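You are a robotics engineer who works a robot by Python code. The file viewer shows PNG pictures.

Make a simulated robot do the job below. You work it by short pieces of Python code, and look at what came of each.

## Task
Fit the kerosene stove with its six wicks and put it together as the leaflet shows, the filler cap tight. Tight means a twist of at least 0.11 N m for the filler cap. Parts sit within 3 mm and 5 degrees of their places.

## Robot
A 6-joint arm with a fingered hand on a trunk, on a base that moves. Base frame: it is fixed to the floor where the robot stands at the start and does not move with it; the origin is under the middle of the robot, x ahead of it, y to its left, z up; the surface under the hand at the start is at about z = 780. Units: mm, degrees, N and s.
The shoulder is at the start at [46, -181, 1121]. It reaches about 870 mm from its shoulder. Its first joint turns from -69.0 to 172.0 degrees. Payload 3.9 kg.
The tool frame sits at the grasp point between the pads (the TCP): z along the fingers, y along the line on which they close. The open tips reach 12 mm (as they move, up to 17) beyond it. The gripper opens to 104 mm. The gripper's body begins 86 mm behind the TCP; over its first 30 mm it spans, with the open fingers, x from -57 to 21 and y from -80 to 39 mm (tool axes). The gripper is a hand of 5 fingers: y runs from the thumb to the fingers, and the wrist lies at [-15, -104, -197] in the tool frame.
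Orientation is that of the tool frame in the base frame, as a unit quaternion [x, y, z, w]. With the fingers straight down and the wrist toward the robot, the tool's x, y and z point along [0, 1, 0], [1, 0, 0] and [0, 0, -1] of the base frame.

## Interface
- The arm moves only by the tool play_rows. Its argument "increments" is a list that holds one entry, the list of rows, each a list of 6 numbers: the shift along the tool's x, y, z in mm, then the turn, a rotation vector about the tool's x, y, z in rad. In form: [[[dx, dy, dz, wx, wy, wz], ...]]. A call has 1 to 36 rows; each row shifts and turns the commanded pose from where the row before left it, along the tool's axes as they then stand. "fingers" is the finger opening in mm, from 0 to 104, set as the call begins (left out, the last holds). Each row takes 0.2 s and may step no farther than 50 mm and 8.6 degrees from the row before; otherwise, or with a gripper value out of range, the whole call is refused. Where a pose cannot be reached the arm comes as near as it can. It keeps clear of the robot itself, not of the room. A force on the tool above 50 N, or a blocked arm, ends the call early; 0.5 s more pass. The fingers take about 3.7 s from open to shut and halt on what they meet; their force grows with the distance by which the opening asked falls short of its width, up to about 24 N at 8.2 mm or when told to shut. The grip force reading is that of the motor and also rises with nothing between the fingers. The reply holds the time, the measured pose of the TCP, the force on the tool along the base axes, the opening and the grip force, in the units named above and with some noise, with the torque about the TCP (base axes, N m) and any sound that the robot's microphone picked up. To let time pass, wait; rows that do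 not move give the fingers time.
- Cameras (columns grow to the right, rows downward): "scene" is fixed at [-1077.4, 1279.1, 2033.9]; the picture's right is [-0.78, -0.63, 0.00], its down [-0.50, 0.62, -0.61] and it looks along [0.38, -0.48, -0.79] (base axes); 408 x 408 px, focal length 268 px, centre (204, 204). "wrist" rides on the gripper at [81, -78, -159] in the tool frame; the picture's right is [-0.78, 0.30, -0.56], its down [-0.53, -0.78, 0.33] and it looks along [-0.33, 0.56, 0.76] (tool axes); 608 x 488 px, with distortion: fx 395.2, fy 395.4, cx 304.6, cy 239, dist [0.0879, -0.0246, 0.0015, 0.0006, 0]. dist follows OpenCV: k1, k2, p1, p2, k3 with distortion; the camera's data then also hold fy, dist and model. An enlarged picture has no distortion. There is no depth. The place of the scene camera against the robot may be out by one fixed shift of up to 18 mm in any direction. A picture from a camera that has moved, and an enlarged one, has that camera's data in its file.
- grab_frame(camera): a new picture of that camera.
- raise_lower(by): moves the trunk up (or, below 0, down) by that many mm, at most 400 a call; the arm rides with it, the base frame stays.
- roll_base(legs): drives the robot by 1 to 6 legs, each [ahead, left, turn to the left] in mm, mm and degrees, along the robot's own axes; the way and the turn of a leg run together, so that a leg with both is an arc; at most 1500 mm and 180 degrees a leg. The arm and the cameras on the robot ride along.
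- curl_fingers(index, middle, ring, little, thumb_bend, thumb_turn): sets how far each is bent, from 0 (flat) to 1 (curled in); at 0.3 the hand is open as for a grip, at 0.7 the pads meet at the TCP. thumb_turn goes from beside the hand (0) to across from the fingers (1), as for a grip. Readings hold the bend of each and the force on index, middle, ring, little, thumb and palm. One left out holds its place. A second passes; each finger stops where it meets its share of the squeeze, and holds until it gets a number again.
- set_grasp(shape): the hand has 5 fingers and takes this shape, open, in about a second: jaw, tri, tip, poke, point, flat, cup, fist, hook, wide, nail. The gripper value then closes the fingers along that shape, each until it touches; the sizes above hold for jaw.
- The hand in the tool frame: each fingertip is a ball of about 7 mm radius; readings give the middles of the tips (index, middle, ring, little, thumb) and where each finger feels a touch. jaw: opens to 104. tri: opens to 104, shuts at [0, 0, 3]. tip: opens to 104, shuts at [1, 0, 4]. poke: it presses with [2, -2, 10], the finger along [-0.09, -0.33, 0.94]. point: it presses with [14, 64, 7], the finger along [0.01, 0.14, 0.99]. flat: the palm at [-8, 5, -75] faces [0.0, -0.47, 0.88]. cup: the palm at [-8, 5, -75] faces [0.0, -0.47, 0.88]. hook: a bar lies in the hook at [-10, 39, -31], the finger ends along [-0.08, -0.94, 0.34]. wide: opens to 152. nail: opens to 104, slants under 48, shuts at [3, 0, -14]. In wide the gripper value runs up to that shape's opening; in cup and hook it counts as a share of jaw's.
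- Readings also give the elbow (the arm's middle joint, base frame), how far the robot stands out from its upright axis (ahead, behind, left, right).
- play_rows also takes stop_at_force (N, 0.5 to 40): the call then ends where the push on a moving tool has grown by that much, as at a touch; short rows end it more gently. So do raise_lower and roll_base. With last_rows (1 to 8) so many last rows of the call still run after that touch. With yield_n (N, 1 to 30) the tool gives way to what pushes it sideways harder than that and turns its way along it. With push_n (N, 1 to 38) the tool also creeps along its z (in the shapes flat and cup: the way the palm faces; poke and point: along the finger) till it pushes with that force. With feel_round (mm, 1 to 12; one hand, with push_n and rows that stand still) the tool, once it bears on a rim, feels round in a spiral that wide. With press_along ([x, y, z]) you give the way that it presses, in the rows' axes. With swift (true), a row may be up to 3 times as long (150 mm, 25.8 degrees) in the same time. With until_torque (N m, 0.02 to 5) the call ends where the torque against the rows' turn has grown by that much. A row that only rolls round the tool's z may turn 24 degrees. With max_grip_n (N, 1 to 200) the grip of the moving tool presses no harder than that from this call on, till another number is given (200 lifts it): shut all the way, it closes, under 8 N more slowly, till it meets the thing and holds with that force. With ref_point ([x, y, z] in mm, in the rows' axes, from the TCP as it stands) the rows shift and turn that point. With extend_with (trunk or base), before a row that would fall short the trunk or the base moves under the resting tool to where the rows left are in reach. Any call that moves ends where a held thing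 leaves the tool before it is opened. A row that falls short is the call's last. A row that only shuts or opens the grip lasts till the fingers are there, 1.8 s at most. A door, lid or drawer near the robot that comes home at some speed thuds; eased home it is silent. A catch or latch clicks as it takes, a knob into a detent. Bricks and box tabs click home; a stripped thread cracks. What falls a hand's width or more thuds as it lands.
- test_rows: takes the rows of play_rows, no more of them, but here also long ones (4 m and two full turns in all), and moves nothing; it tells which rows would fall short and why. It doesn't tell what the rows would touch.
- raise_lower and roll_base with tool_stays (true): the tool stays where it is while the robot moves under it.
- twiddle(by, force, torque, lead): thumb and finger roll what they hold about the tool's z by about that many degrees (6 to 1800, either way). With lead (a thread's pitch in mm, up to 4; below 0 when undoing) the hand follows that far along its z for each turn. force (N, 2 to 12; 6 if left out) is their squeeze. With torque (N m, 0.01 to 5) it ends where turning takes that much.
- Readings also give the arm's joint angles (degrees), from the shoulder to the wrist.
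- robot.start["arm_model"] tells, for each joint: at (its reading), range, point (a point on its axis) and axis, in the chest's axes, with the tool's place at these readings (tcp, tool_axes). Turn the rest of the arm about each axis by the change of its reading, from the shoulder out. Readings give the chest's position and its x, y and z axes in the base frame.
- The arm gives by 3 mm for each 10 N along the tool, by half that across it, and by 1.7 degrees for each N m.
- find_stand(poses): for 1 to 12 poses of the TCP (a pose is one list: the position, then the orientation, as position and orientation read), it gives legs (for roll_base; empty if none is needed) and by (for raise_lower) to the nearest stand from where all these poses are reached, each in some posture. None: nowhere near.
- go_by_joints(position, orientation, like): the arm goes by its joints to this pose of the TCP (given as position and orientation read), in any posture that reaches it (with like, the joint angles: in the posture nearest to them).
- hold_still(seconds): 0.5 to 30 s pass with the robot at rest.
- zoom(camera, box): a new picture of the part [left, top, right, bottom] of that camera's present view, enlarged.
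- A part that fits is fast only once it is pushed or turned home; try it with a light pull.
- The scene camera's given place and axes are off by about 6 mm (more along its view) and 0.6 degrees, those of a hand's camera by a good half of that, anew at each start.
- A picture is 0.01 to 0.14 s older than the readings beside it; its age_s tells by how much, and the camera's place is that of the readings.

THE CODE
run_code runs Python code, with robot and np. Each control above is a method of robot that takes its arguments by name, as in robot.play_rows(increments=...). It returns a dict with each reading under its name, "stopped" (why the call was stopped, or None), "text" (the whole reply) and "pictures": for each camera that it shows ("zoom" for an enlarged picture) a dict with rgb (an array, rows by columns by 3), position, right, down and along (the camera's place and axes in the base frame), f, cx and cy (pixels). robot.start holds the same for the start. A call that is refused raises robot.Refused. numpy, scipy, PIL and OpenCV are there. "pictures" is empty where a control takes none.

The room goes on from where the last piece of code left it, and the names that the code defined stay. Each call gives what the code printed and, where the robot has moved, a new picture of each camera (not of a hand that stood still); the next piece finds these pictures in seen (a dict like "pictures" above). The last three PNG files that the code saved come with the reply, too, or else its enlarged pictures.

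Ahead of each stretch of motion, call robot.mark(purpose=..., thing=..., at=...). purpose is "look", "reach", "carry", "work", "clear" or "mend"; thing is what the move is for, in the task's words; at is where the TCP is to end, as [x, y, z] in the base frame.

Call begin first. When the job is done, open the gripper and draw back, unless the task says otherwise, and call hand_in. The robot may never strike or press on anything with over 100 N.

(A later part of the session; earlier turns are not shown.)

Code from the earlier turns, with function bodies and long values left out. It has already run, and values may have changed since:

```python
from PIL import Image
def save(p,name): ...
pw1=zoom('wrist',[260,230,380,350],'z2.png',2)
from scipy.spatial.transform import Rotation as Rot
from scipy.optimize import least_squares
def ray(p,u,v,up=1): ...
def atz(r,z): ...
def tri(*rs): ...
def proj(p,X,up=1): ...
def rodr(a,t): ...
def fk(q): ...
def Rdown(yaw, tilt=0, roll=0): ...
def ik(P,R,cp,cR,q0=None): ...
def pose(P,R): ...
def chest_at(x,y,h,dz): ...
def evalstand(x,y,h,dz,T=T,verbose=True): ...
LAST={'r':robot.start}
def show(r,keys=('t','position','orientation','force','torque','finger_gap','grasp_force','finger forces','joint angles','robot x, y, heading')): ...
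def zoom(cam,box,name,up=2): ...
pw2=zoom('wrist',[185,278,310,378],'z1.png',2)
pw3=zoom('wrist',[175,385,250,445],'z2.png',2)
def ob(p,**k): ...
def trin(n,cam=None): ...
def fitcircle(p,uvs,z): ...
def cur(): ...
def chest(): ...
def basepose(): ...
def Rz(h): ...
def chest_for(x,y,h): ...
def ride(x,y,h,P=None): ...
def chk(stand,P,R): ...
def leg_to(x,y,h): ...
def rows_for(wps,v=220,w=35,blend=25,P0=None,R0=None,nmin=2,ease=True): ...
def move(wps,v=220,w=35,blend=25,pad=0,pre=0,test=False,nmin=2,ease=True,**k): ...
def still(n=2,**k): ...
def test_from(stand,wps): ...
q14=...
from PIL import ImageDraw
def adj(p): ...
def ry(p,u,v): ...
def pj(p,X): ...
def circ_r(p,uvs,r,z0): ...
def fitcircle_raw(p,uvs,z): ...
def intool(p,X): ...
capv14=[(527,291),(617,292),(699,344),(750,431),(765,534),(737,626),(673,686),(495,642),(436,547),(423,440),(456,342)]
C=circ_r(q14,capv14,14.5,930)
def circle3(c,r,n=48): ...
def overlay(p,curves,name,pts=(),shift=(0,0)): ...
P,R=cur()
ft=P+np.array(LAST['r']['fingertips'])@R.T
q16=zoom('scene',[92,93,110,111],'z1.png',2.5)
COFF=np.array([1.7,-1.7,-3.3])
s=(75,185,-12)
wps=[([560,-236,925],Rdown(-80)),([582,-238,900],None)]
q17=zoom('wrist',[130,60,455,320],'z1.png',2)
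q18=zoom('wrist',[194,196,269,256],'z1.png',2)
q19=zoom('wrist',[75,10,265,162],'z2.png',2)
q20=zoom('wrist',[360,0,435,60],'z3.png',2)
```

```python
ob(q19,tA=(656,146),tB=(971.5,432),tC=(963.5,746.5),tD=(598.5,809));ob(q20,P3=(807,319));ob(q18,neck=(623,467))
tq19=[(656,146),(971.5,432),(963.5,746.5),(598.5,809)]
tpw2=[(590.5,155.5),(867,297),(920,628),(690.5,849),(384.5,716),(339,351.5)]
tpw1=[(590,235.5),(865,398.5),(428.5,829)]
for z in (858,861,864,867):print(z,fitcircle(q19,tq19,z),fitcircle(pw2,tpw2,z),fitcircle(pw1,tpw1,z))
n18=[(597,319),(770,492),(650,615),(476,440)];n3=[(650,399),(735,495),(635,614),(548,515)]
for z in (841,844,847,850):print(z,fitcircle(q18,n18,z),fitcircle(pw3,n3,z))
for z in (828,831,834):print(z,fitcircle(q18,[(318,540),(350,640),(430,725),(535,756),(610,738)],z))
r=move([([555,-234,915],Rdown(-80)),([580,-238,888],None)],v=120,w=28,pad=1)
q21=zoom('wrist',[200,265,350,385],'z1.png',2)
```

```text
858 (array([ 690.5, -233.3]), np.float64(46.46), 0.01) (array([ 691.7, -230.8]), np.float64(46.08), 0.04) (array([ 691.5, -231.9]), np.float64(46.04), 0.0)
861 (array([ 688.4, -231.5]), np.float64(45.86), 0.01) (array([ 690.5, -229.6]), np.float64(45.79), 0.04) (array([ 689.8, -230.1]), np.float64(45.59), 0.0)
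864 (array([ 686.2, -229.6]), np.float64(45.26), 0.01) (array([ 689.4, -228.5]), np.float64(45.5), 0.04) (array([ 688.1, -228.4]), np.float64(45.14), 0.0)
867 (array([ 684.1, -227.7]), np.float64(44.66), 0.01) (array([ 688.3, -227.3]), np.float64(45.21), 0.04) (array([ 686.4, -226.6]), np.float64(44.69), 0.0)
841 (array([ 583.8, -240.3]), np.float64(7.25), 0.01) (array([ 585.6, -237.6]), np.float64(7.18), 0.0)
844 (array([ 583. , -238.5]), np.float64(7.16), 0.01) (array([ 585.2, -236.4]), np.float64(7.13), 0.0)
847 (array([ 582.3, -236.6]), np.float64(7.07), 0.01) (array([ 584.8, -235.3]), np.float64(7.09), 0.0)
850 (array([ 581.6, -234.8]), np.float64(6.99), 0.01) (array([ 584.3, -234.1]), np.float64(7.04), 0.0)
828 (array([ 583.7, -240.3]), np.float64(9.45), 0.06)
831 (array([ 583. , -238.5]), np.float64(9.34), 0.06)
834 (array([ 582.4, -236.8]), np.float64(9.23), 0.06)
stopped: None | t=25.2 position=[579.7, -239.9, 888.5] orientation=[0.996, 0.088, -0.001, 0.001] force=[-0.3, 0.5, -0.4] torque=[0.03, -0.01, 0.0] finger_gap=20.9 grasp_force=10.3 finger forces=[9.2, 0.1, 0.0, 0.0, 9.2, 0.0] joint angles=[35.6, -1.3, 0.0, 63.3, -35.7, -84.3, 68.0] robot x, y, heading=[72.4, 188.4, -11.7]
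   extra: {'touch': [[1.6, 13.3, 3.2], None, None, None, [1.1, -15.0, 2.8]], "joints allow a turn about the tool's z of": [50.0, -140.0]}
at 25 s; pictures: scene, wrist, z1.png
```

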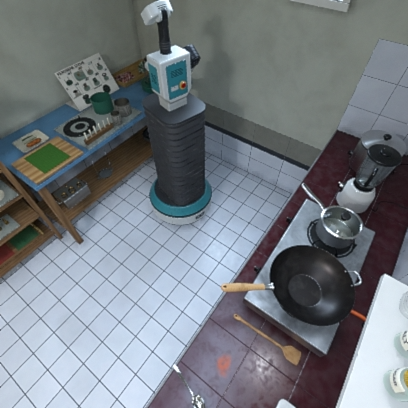

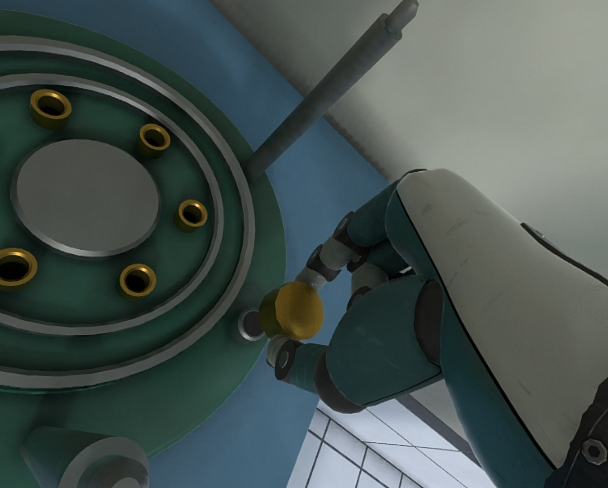

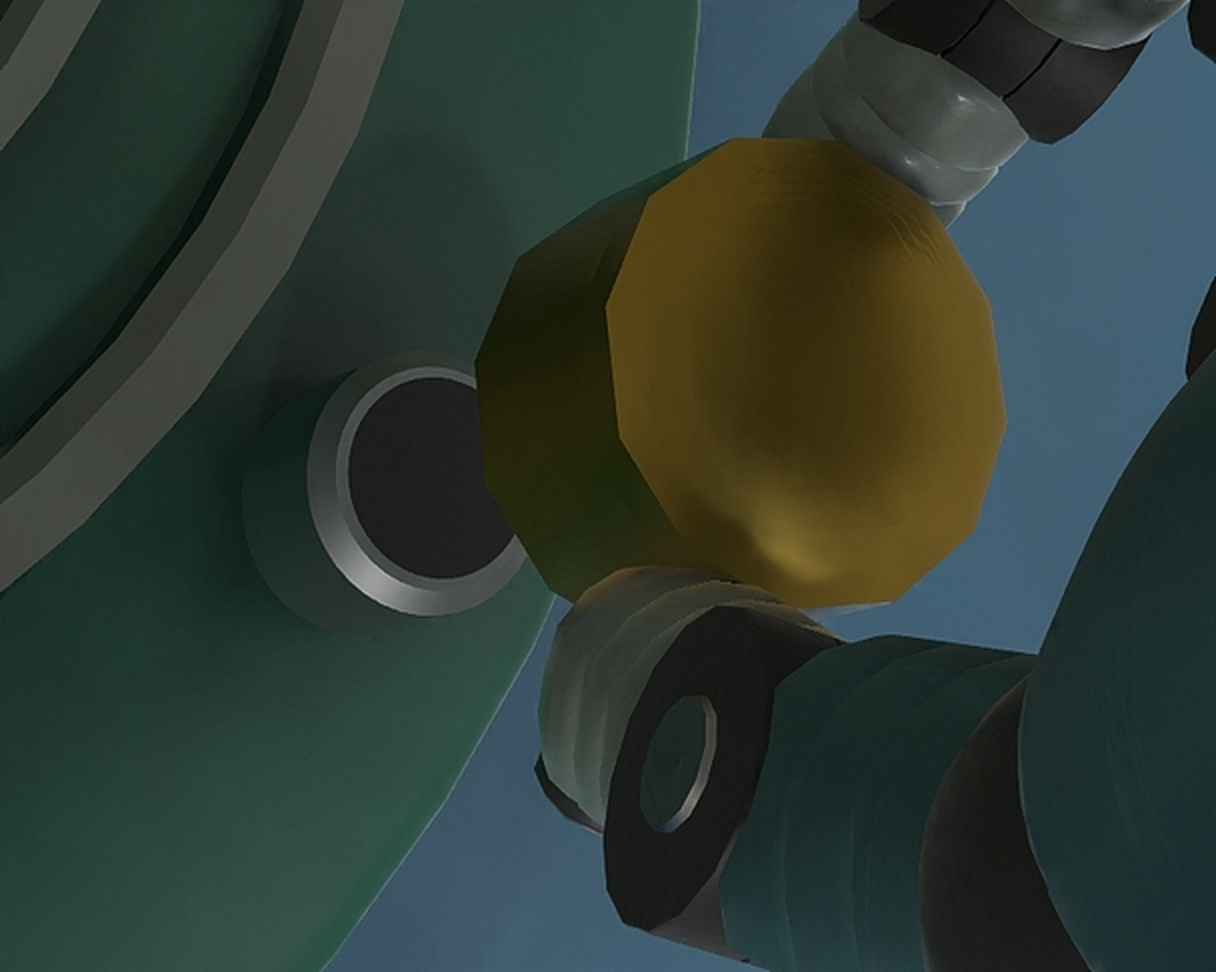

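```python
from scipy.ndimage import map_coordinates,gaussian_filter
def edgepts(p,c,r,angs,search=0.6,sign=0,chan=None):
    img=p['rgb'].astype(float);g=gaussian_filter(img.mean(2) if chan is None else img@np.array(chan),0.8);out=[]
    for a in np.radians(angs):
        rr=np.linspace(r-search,r+search,61);X=np.array(c)+np.c_[rr*np.cos(a),rr*np.sin(a),0*rr]
        uv=pj(p,X)/p['up']
        if uv.min()<2 or uv[:,0].max()>g.shape[1]-2 or uv[:,1].max()>g.shape[0]-2: continue
        v=map_coordinates(g,[uv[:,1]-.5,uv[:,0]-.5],order=3,prefilter=False);d=np.gradient(v)
        d=np.abs(d) if sign==0 else d*sign
        i=int(np.argmax(d))
        if 1<i<59:out.append(uv[i]*p['up'])
    return np.array(out)
n21=[(442,377),(380,404),(349,470),(375,548),(440,579),(490,563)]
for z in (841,844,846,848):print(z,fitcircle_raw(q21,n21,z),fitcircle_raw(q18,n18,z),fitcircle_raw(pw3,n3,z))
top=[(732,138),(836,140),(932,202),(991,303),(1007,421),(973,531),(896,601),None,(687,548),(621,437),(607,310),(649,196)]
bot={11:(518,257),10:(475,363),9:(486,484),8:(551,594)}
def cappose(p,top,bot,r=14.5,h=None):
    P,R=p['tcp'],p['R']
    def f(x):
        Rc=Rot.from_rotvec(x[3:6]).as_matrix();e=[];H=x[6] if h is None else h
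        for i,uv,z in [(i,uv,0) for i,uv in enumerate(top) if uv]+[(i,uv,H) for i,uv in bot.items()]:
            a=np.radians(45+30*i);X=P+R@(x[:3]+Rc@[r*np.cos(a),r*np.sin(a),z]);e+=list(pj(p,X)[0]-uv)
        return np.array(e)
    s=least_squares(f,[0,0,0,0,0,0,16.]);x=s.x
    B=x[:3]+Rot.from_rotvec(x[3:6]).as_matrix()@[0,0,x[6]]
    print('top',x[:3],'rot',np.degrees(x[3:6]),'h',x[6],'bottom',B,'rms',np.sqrt((s.fun**2).mean()),'world',P+R@B);return B
B=cappose(q21,top,bot)
q22=zoom('wrist',[0,80,290,312],'z1.png',2)
q23=zoom('wrist',[0,338,187,488],'z2.png',2)
```

```text
841 (array([ 582.5, -240.6]), np.float64(7.190285081008175)) (array([ 583.8, -240.3]), np.float64(7.247611590727168)) (array([ 585.6, -237.6]), np.float64(7.176600343797293))
844 (array([ 583.5, -239.2]), np.float64(7.087318235479061)) (array([ 583. , -238.5]), np.float64(7.160219245508255)) (array([ 585.2, -236.4]), np.float64(7.132626077000859))
846 (array([ 584.1, -238.3]), np.float64(7.018673671784112)) (array([ 582.6, -237.2]), np.float64(7.101957681998816)) (array([ 584.9, -235.7]), np.float64(7.103309899121028))
848 (array([ 584.7, -237.4]), np.float64(6.950029108028145)) (array([ 582.1, -236. ]), np.float64(7.043696118551179)) (array([ 584.6, -234.9]), np.float64(7.073993721254536))
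top [ 2.8 -1.2 -3.1] rot [0.2 0.1 0.3] h 16.07751121665829 bottom [ 2.9 -1.2 13. ] rms 1.4080908878711413 world [ 582.3 -238.2  875.5]
at 25 s; pictures: z1.png, z2.png
```

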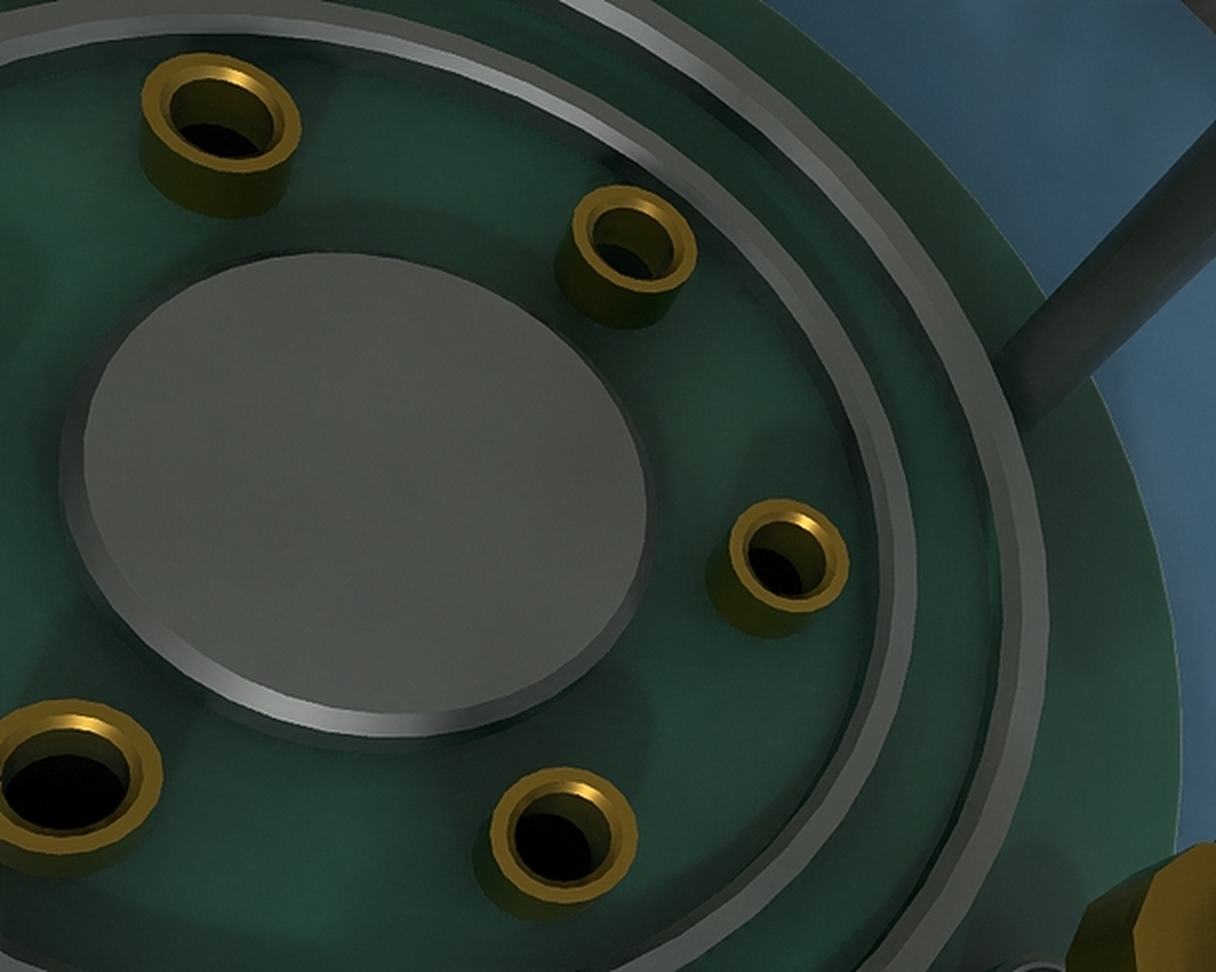

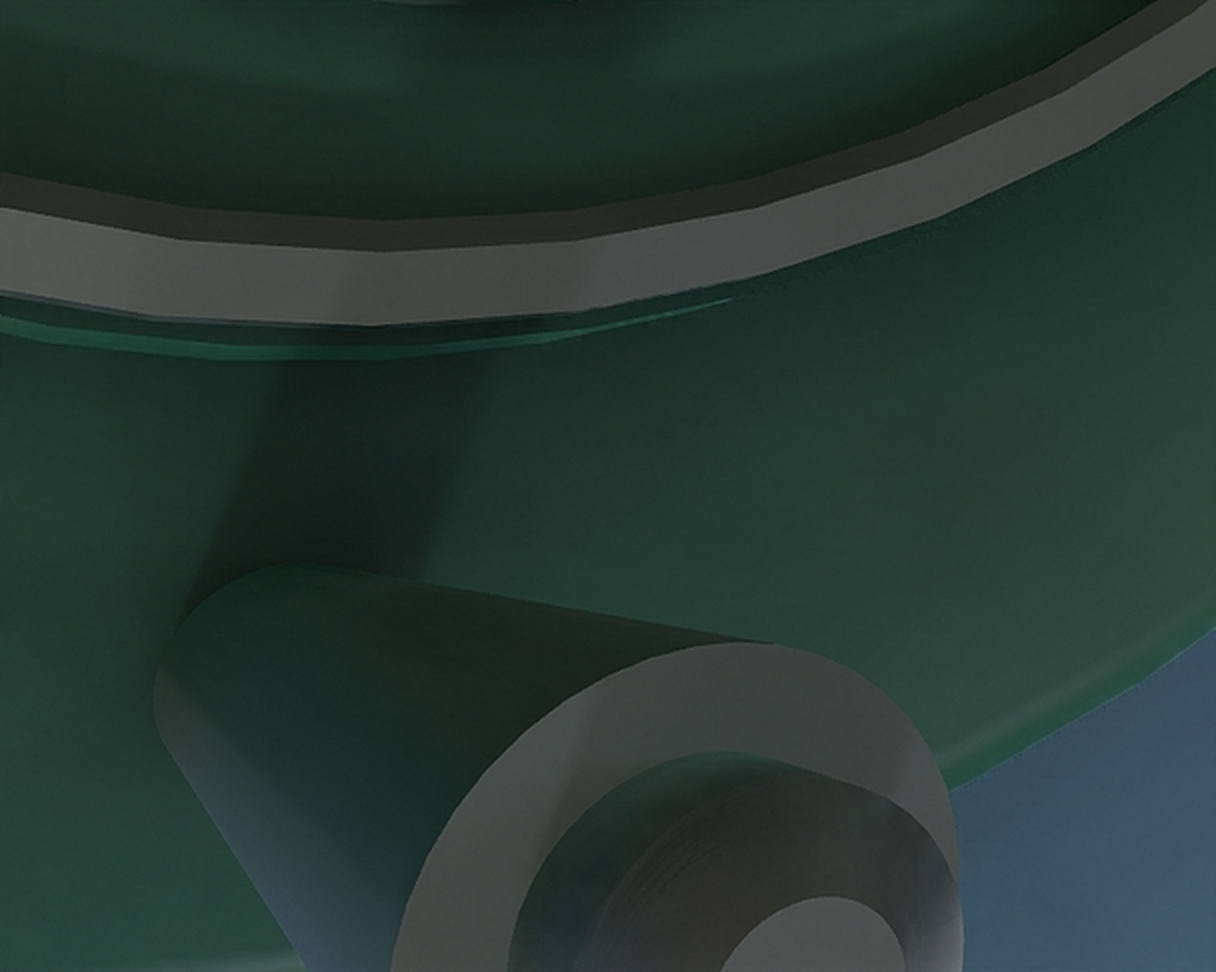

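```python
tq22=[(221,112),(634,239),(789.5,556),(563.5,835.5),(68,777)]
for z in (858,861,864,867):print(z,fitcircle(q22,tq22,z),fitcircle(q19,tq19,z))
print('P1',atz(ry(q23,810,990),984),'P3',atz(ry(q20,807,319),984))
robot.mark(purpose='carry',thing='filler cap',at=[580.7,-241.1,848])
r=move([([580.7,-241.1,862],None)],v=50,pad=1)
q24=zoom('wrist',[200,265,350,385],'z1.png',2)
q25=zoom('wrist',[0,60,290,292],'z2.png',2)
```

```text
858 (array([ 689.3, -233.6]), np.float64(46.48), 0.07) (array([ 690.5, -233.3]), np.float64(46.46), 0.01)
861 (array([ 688.6, -232.2]), np.float64(45.76), 0.07) (array([ 688.4, -231.5]), np.float64(45.86), 0.01)
864 (array([ 688. , -230.8]), np.float64(45.03), 0.07) (array([ 686.2, -229.6]), np.float64(45.26), 0.01)
867 (array([ 687.4, -229.4]), np.float64(44.31), 0.07) (array([ 684.1, -227.7]), np.float64(44.66), 0.01)
P1 [ 630.4 -145.6  984. ] P3 [ 641.1 -323.8  984. ]
stopped: None | t=26.7 position=[579.8, -240.0, 861.1] orientation=[0.996, 0.088, -0.001, 0.001] force=[0.0, -0.2, -0.6] torque=[0.01, 0.03, 0.02] finger_gap=20.9 grasp_force=9.6 finger forces=[9.2, 0.0, 0.0, 0.0, 9.4, 0.1] joint angles=[35.1, -1.2, 0.0, 59.0, -35.9, -80.3, 70.8] robot x, y, heading=[72.4, 188.4, -11.7]
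   extra: {'touch': [[1.3, 13.4, 4.5], None, None, None, [0.8, -14.4, 2.5]], "joints allow a turn about the tool's z of": [40.0, -140.0]}
at 27 s; pictures: scene, wrist, z1.png, z2.png
```

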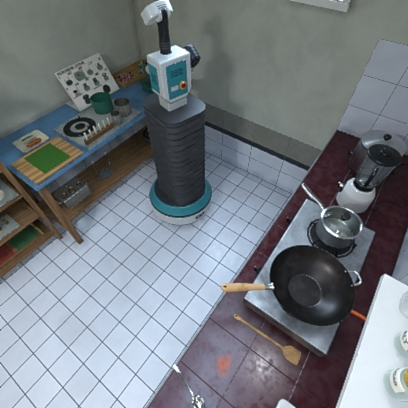

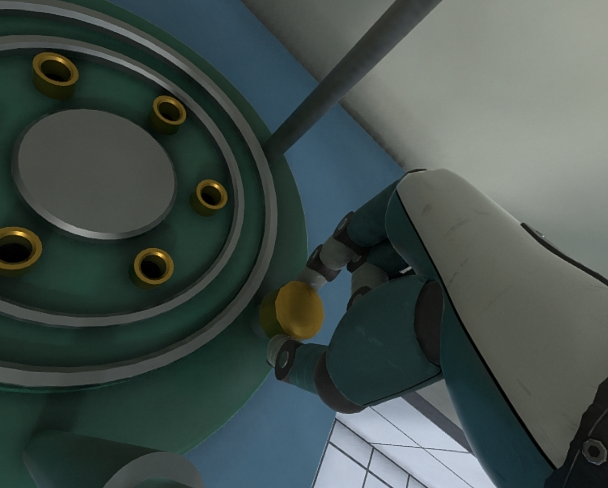

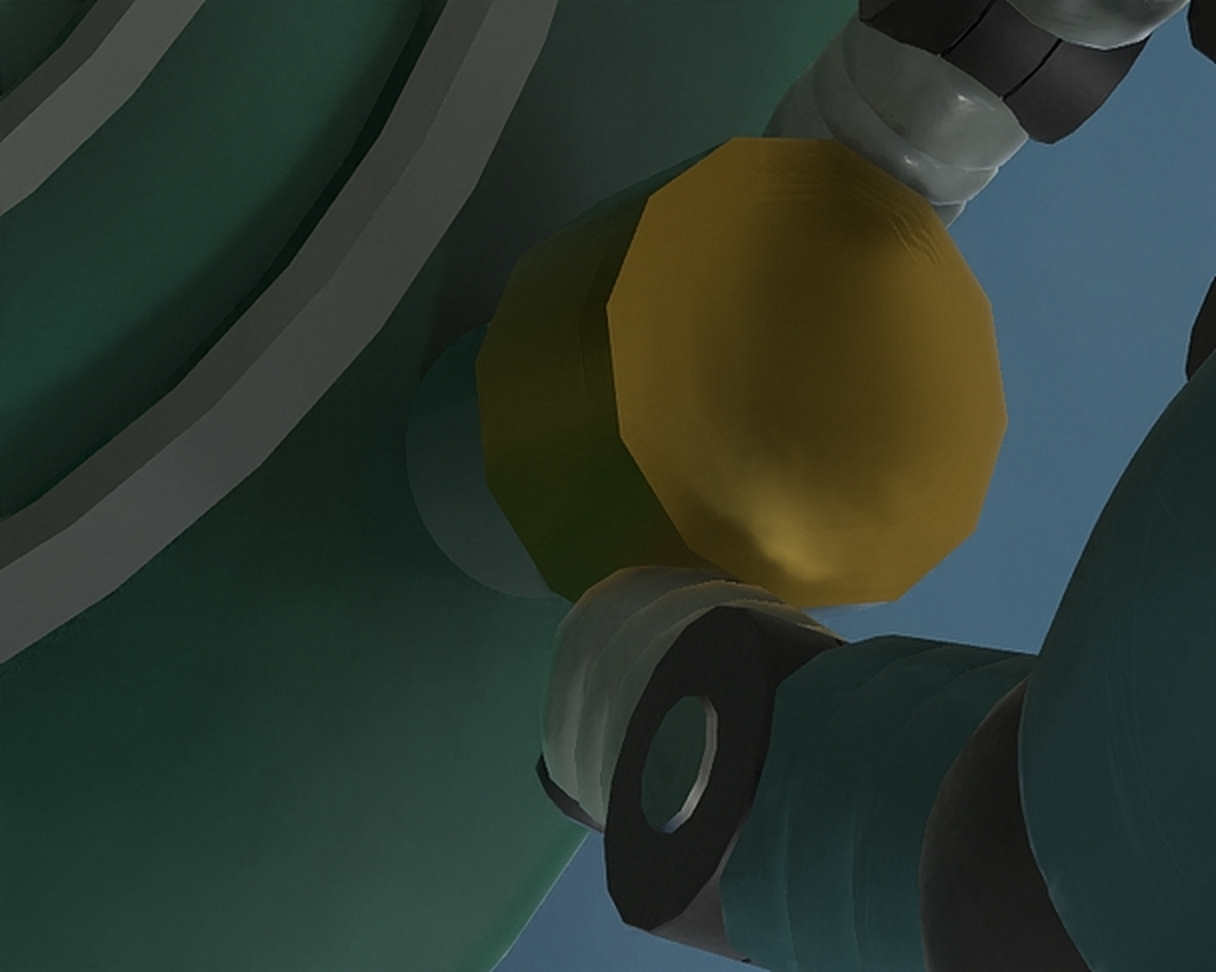

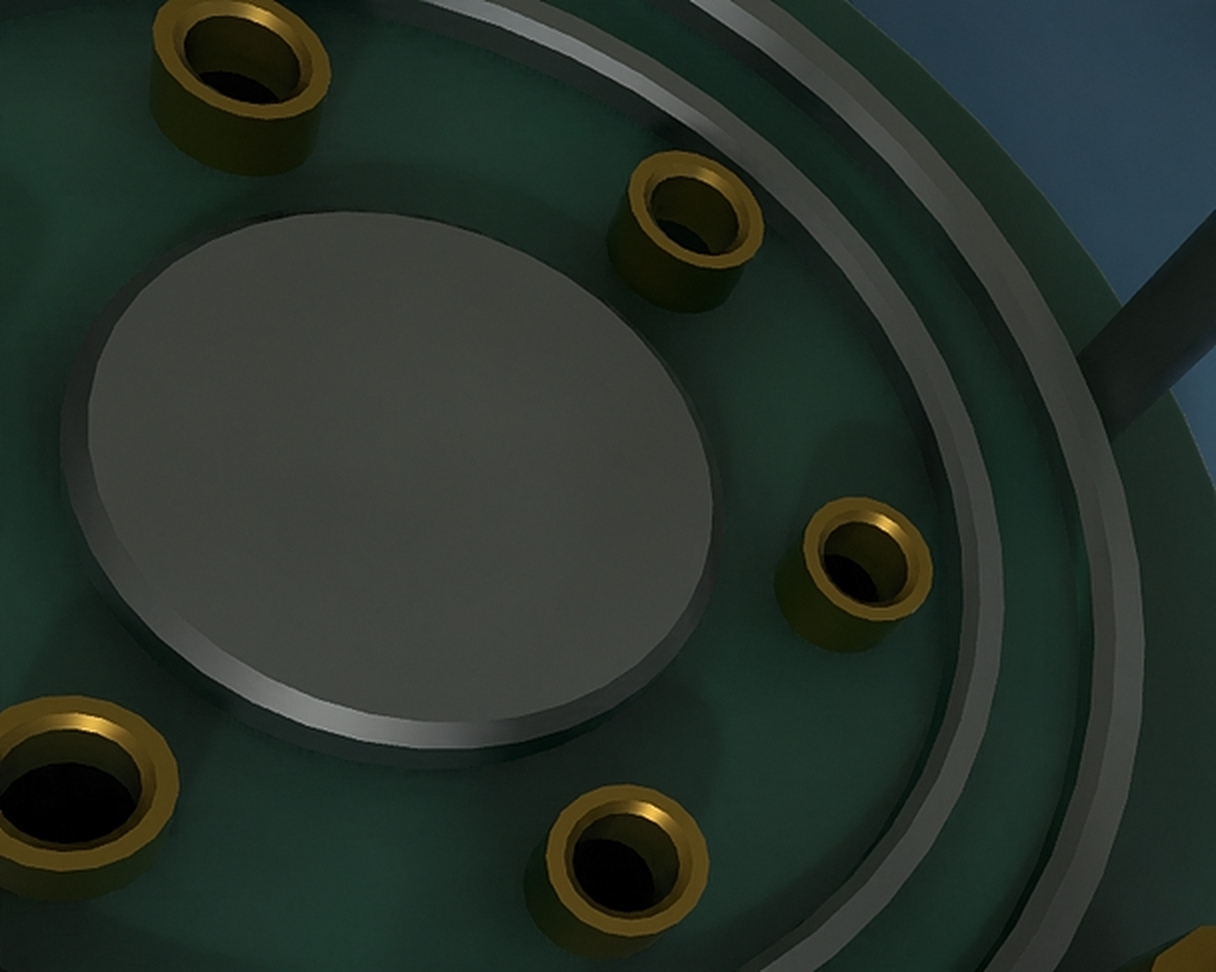

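```python
tq25=[(241.5,54),(696.5,210),(868,559),(627.5,859),(73,783)]
a22=circ_r(q22,tq22,45.75,861);a25=circ_r(q25,tq25,45.75,861);print(a22,a25)
print(fitcircle_raw(q24,[(424,378),(405,455),(425,530),(470,578),(530,598)],830.5),fitcircle_raw(q21,[(262,428),(242,495),(258,565),(305,615)],830.5))
P,R=cur();cb=P+R@B;neck=np.array([583.3,-239.4,843.5])+a25-a22;print(cb,neck)
d=neck-cb;d[2]=0
if np.linalg.norm(d)<3:
    r=move([(P+d+[0,0,-3],None),(P+d+[0,0,-16],None)],v=9,blend=1,stop_at_force=3)
    q26=zoom('wrist',[200,265,350,385],'z1.png',2)
    q27=zoom('wrist',[0,30,325,290],'z2.png',2)
```

```text
[ 688.6 -232.2  861. ] [ 687.6 -232.9  859.1]
(array([ 582.8, -239. ]), np.float64(9.213965774141622)) (array([ 583.6, -239.7]), np.float64(9.304132494313633))
[ 582.4 -238.3  848.1] [ 582.3 -240.2  841.6]
stopped: stopped in row 11: the force on the tool changed by as much as was asked; the commanded pose now lies on the row's line, as far along as the tool got | t=29.7 position=[581.3, -241.7, 847.2] orientation=[0.996, 0.088, -0.001, 0.001] force=[-1.3, 1.3, 0.6] torque=[-0.02, 0.01, 0.01] finger_gap=21.7 grasp_force=9.9 finger forces=[8.8, 0.0, 0.1, 0.0, 10.5, 0.0] joint angles=[35.2, -1.0, 0.0, 56.1, -36.0, -78.0, 72.4] robot x, y, heading=[72.4, 188.4, -11.7]
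   extra: {'touch': [[0.7, 12.0, 3.8], None, None, None, [1.1, -16.1, 2.8]], "joints allow a turn about the tool's z of": [30.0, -130.0], 'stopped in row 11': "the force on the tool changed by as much as was asked; the commanded pose now lies on the row's line, as far along as the tool got"}
at 30 s; pictures: scene, wrist, z1.png, z2.png
```

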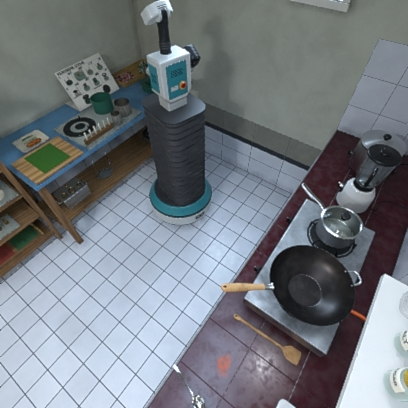

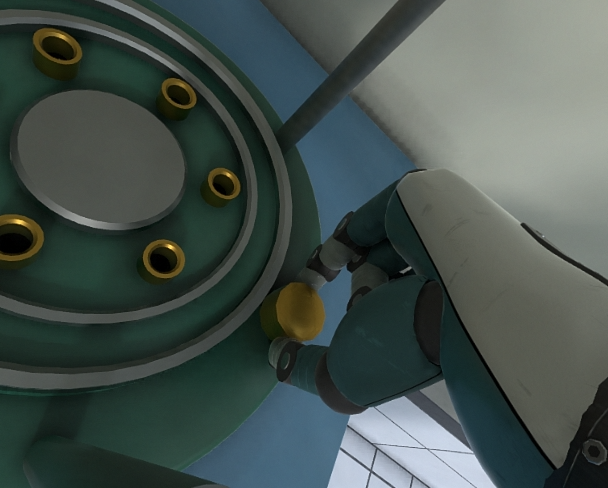

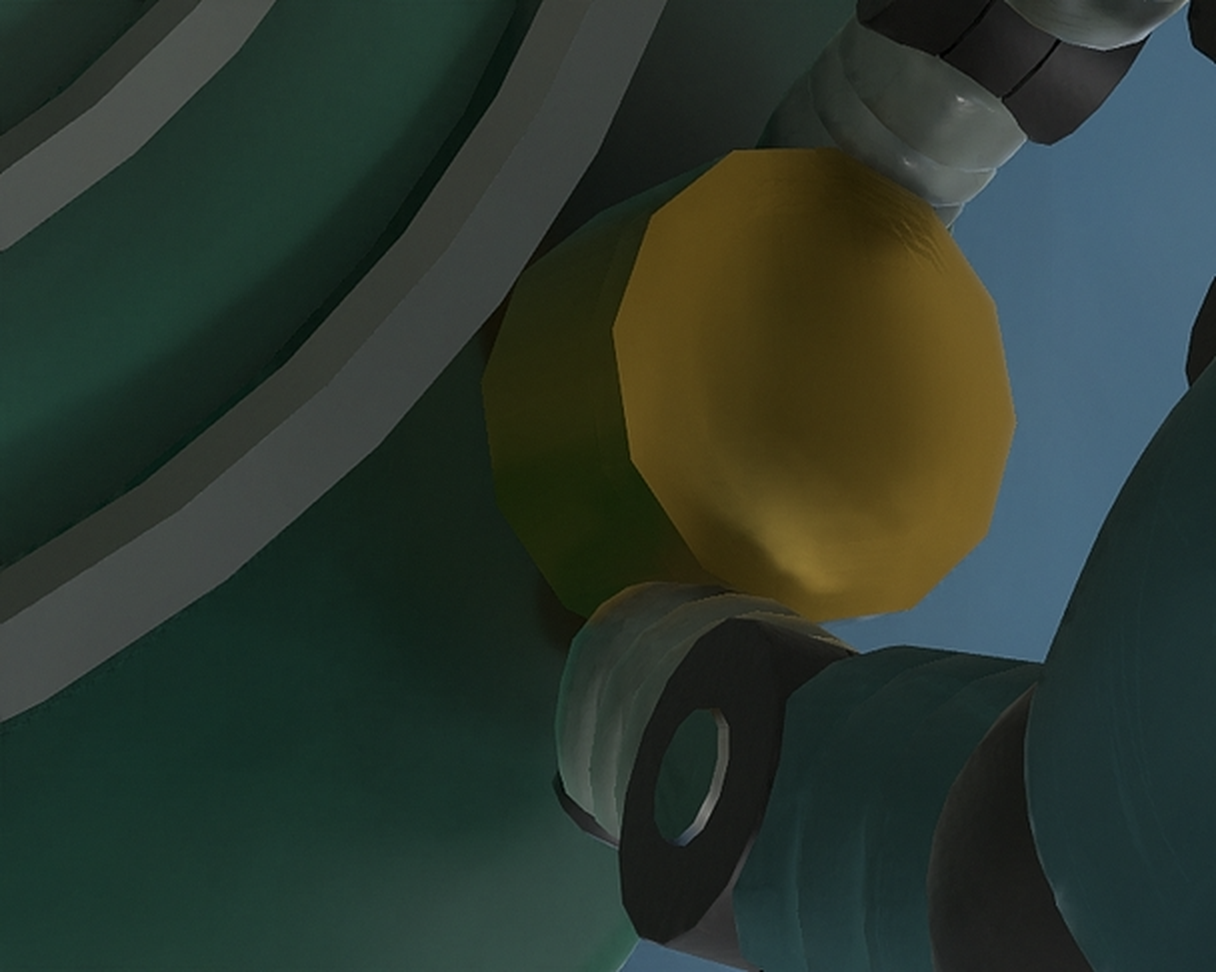

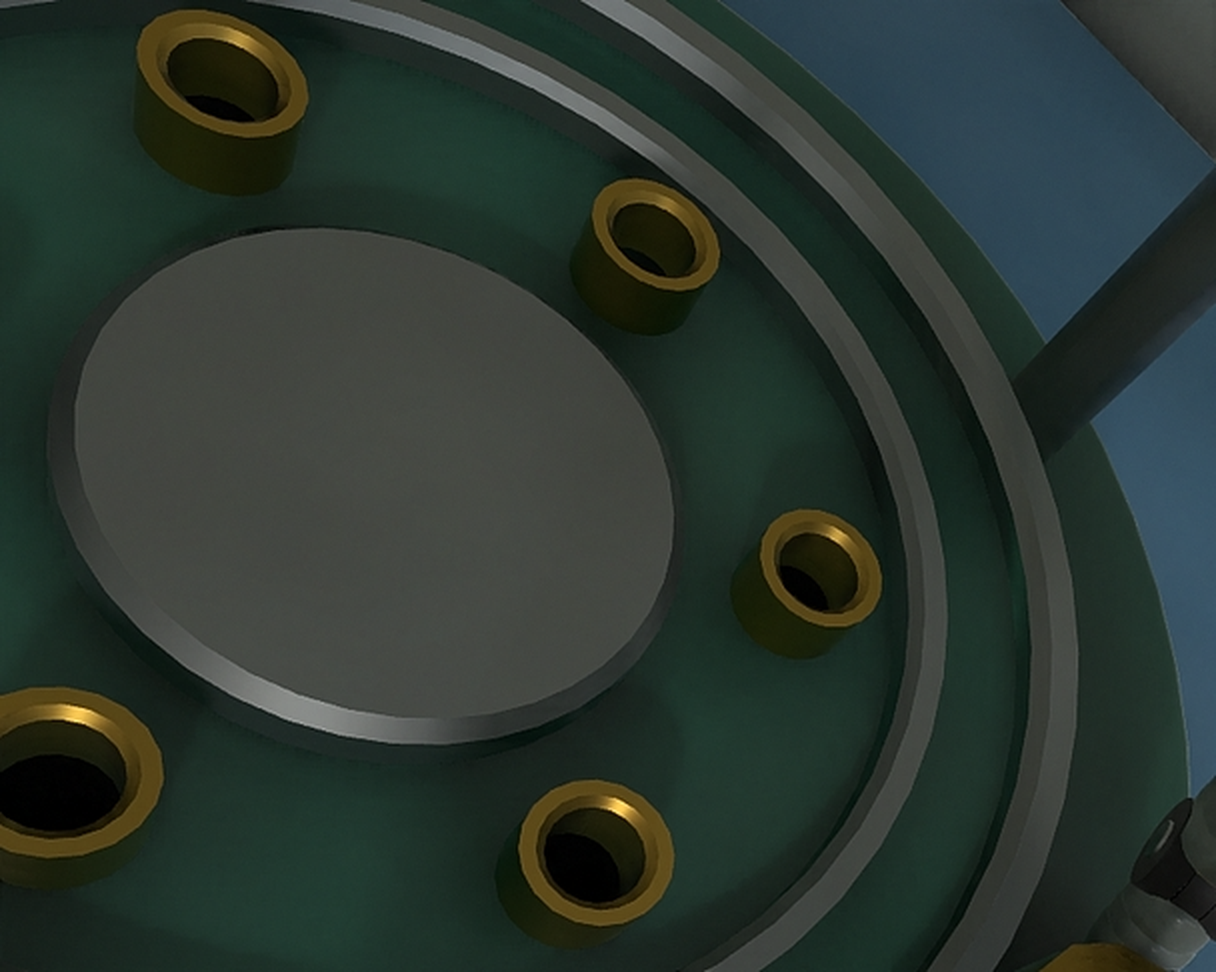

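```python
top26=[(734,150),(837,148),(934,205),(996,303),(1016,422),(988,534),(914,608),None,(704,568),(632,459),(613,331),(651,215)]
B=cappose(q26,top26,{10:(482,384),9:(497,505),8:(565,607)})
tq27=[(222.5,74),(656,235),(821,568),(597,854),(57,772)]
print(circ_r(q27,tq27,45.75,861))
robot.mark(purpose='work',thing='filler cap',at=[581,-241,846])
r=robot.twiddle(by=360,force=8,lead=1.5);LAST['r']=r;print(r['text'])
q28=zoom('wrist',[200,265,350,385],'z1.png',2)
q29=zoom('wrist',[0,30,325,290],'z2.png',2)
```

```text
top [ 1.1 -2.1 -1.4] rot [-0.2 -0.3 -2.1] h 16.380431117810428 bottom [ 1. -2. 15.] rms 1.0031916662888885 world [ 581.9 -239.6  832.2]
[ 687.8 -231.6  859. ]
t: 48.3
position: [580.7, -241.0, 846.8]
orientation: [0.996, 0.088, -0.001, 0.001]
force: [-0.7, 0.3, 0.1]
torque: [0.0, 0.0, -0.02]
finger_gap: 30.9
grasp_force: 0.0
shape: tip
bend: [0.59, 0.95, 0.97, 0.99, 0.59, 1.0]
finger forces: [0.1, 0.0, 0.0, 0.0, 0.1, 0.1]
fingertips: [[5.8, 21.0, 4.2], [-8.5, -2.0, -50.8], [-24.9, -5.2, -58.8], [-36.6, -7.6, -66.4], [-5.0, -23.6, 2.7]]
joint angles: [35.2, -0.9, 0.0, 55.9, -36.0, -77.7, 72.5]
elbow: [258.0, -30.2, 1035.8]
trunk travel left (down, up): [-395.0, 62.0]
robot x, y, heading: [72.4, 188.4, -11.7]
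stands out: [619.0, 310.0, 288.0, 366.0]
chest position: [50.3, 190.0, 1291.7]
chest axes: [[0.9791, -0.2029, -0.0128], [0.2029, 0.9792, 0.0021], [0.0121, -0.0047, 0.9999]]
fingers rolled: 357.0
strokes: 9
at 48 s; pictures: scene, wrist, z1.png, z2.png
```

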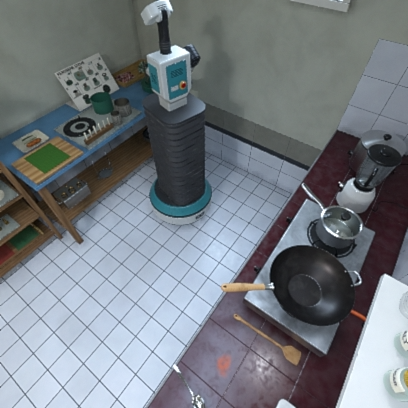

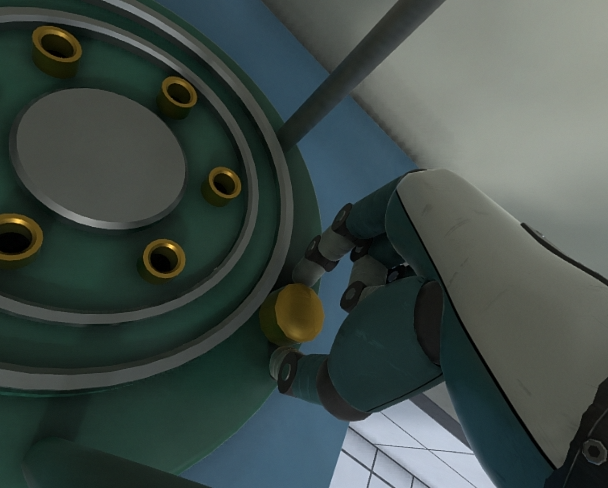

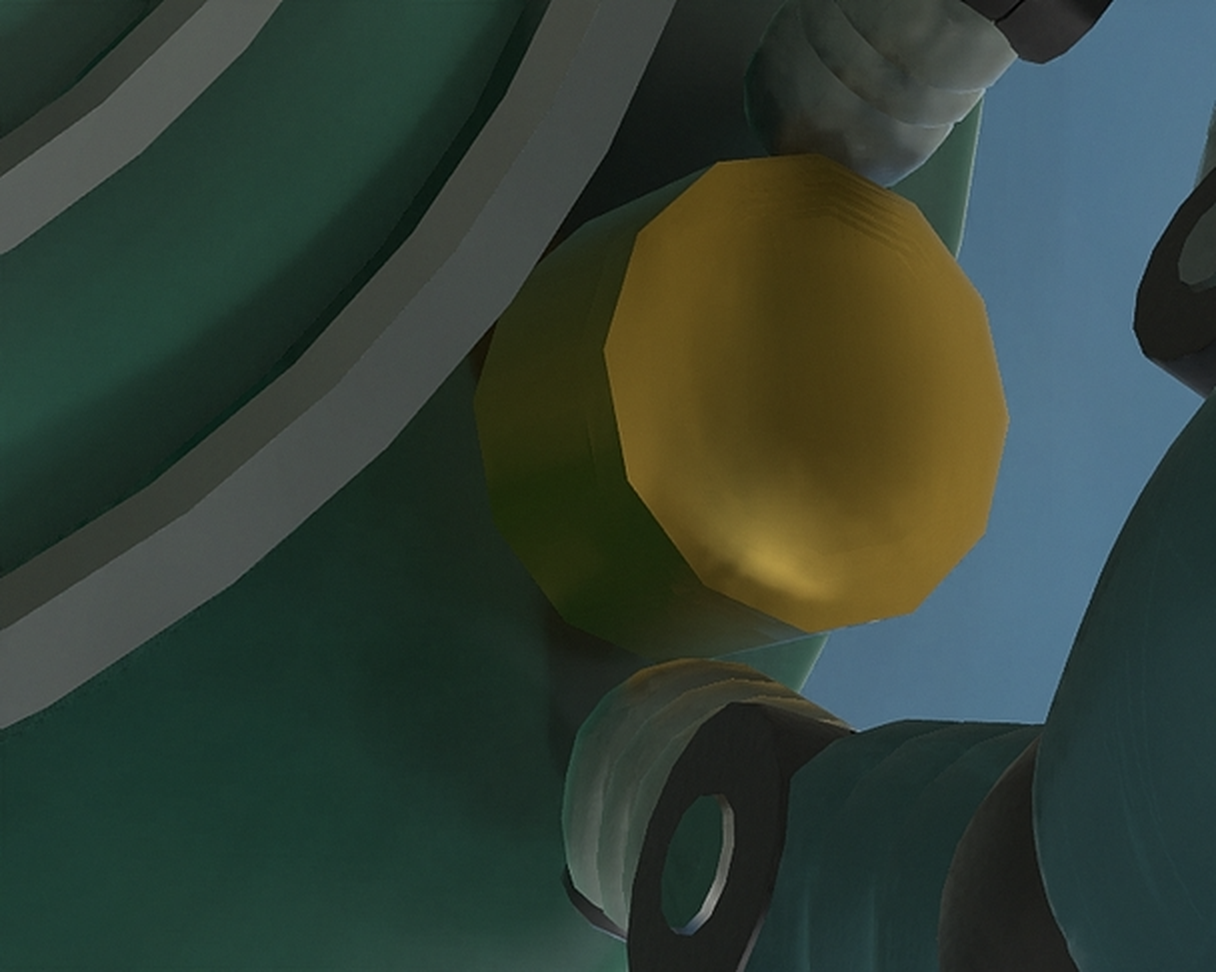

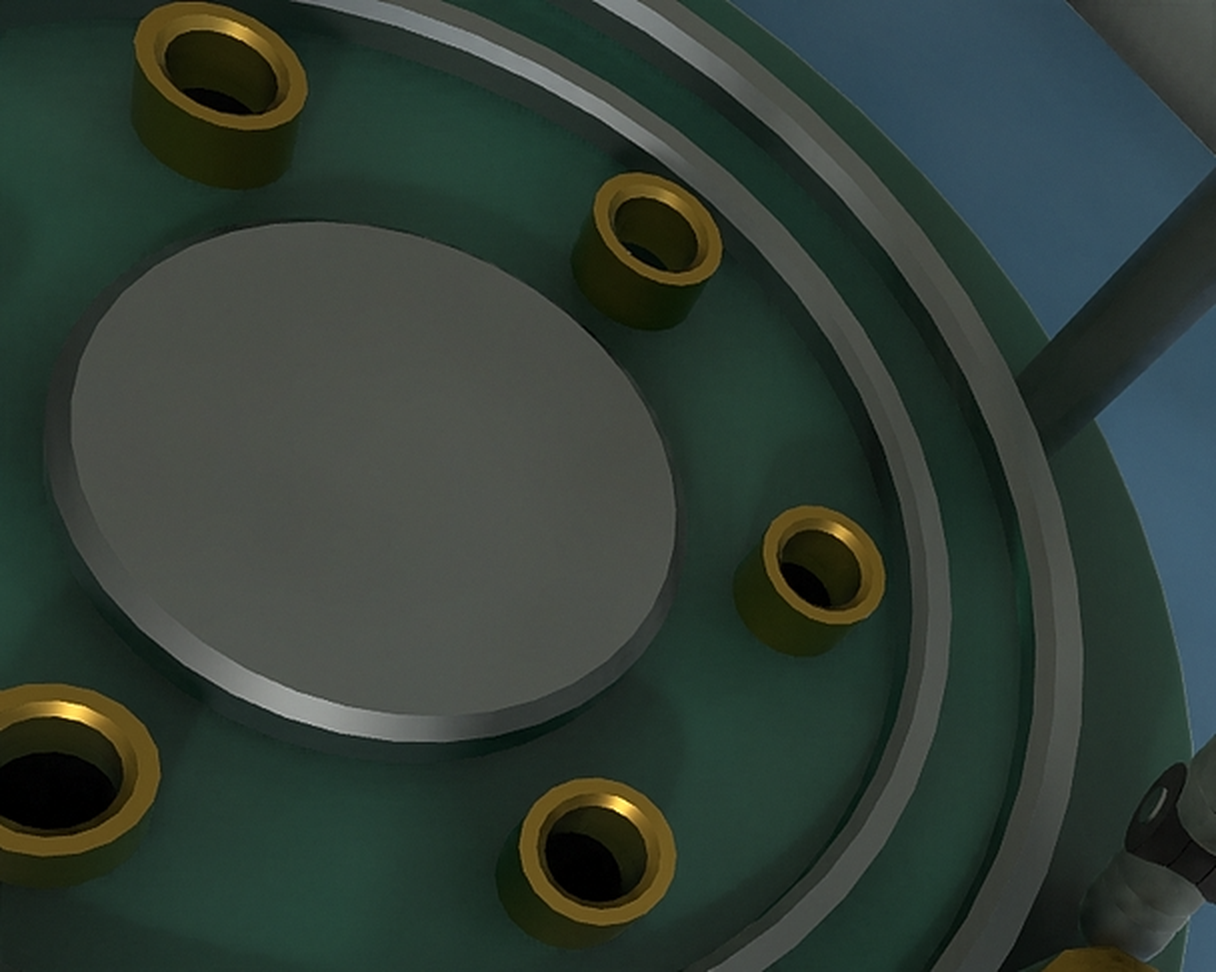

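```python
top28=[(718,161),(820,153),(918,204),(985,300),(1009,418),(985,533),(915,612),(809,633),(704,584),(627,478),(604,351),(637,232)]
B=cappose(q28,top28,{10:(474,403),9:(494,524),8:(565,621)})
tq29=[(220.5,66),(658,229),(823.5,565),(598.5,851.5),(54,770)]
a=circ_r(q29,tq29,45.75,861);print(a,q28['tcp']+q28['R']@B-a)
r=robot.twiddle(by=280,force=8,lead=1.0);LAST['r']=r;print(r['text'])
q30=zoom('wrist',[200,265,350,385],'z1.png',2)
q31=zoom('wrist',[0,30,325,290],'z2.png',2)
```

```text
top [ 2.4 -1.5 -0.3] rot [-0.5 -0.3 -4.9] h 16.358804675068473 bottom [ 2.3 -1.3 16.1] rms 0.9618530668896614 world [ 582.7 -239.3  830.7]
[ 688.6 -231.2  859.5] [-105.9   -8.1  -28.8]
t: 67.3
position: [581.6, -241.0, 844.9]
orientation: [0.996, 0.089, -0.001, 0.001]
force: [-0.4, -0.2, -0.3]
mean force: [-0.85, 1.0, -0.05]
torque: [-0.01, 0.01, -0.02]
finger_gap: 27.0
grasp_force: 0.1
shape: tip
bend: [0.59, 0.96, 0.97, 0.99, 0.6, 1.0]
finger forces: [0.0, 0.1, 0.1, 0.0, 0.0, 0.1]
fingertips: [[6.3, 21.1, 5.2], [-7.5, -3.1, -51.0], [-25.1, -5.9, -59.1], [-37.6, -6.5, -65.2], [-5.5, -23.5, 4.3]]
joint angles: [35.1, -0.9, 0.0, 55.7, -36.0, -77.6, 72.6]
elbow: [258.0, -30.2, 1035.8]
trunk travel left (down, up): [-395.0, 62.0]
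robot x, y, heading: [72.4, 188.4, -11.7]
stands out: [619.0, 310.0, 288.0, 366.0]
chest position: [50.4, 190.1, 1291.7]
chest axes: [[0.9791, -0.2028, -0.0128], [0.2028, 0.9792, 0.0021], [0.0121, -0.0046, 0.9999]]
fingers rolled: 281.0
strokes: 8
at 67 s; pictures: scene, wrist, z1.png, z2.png
```

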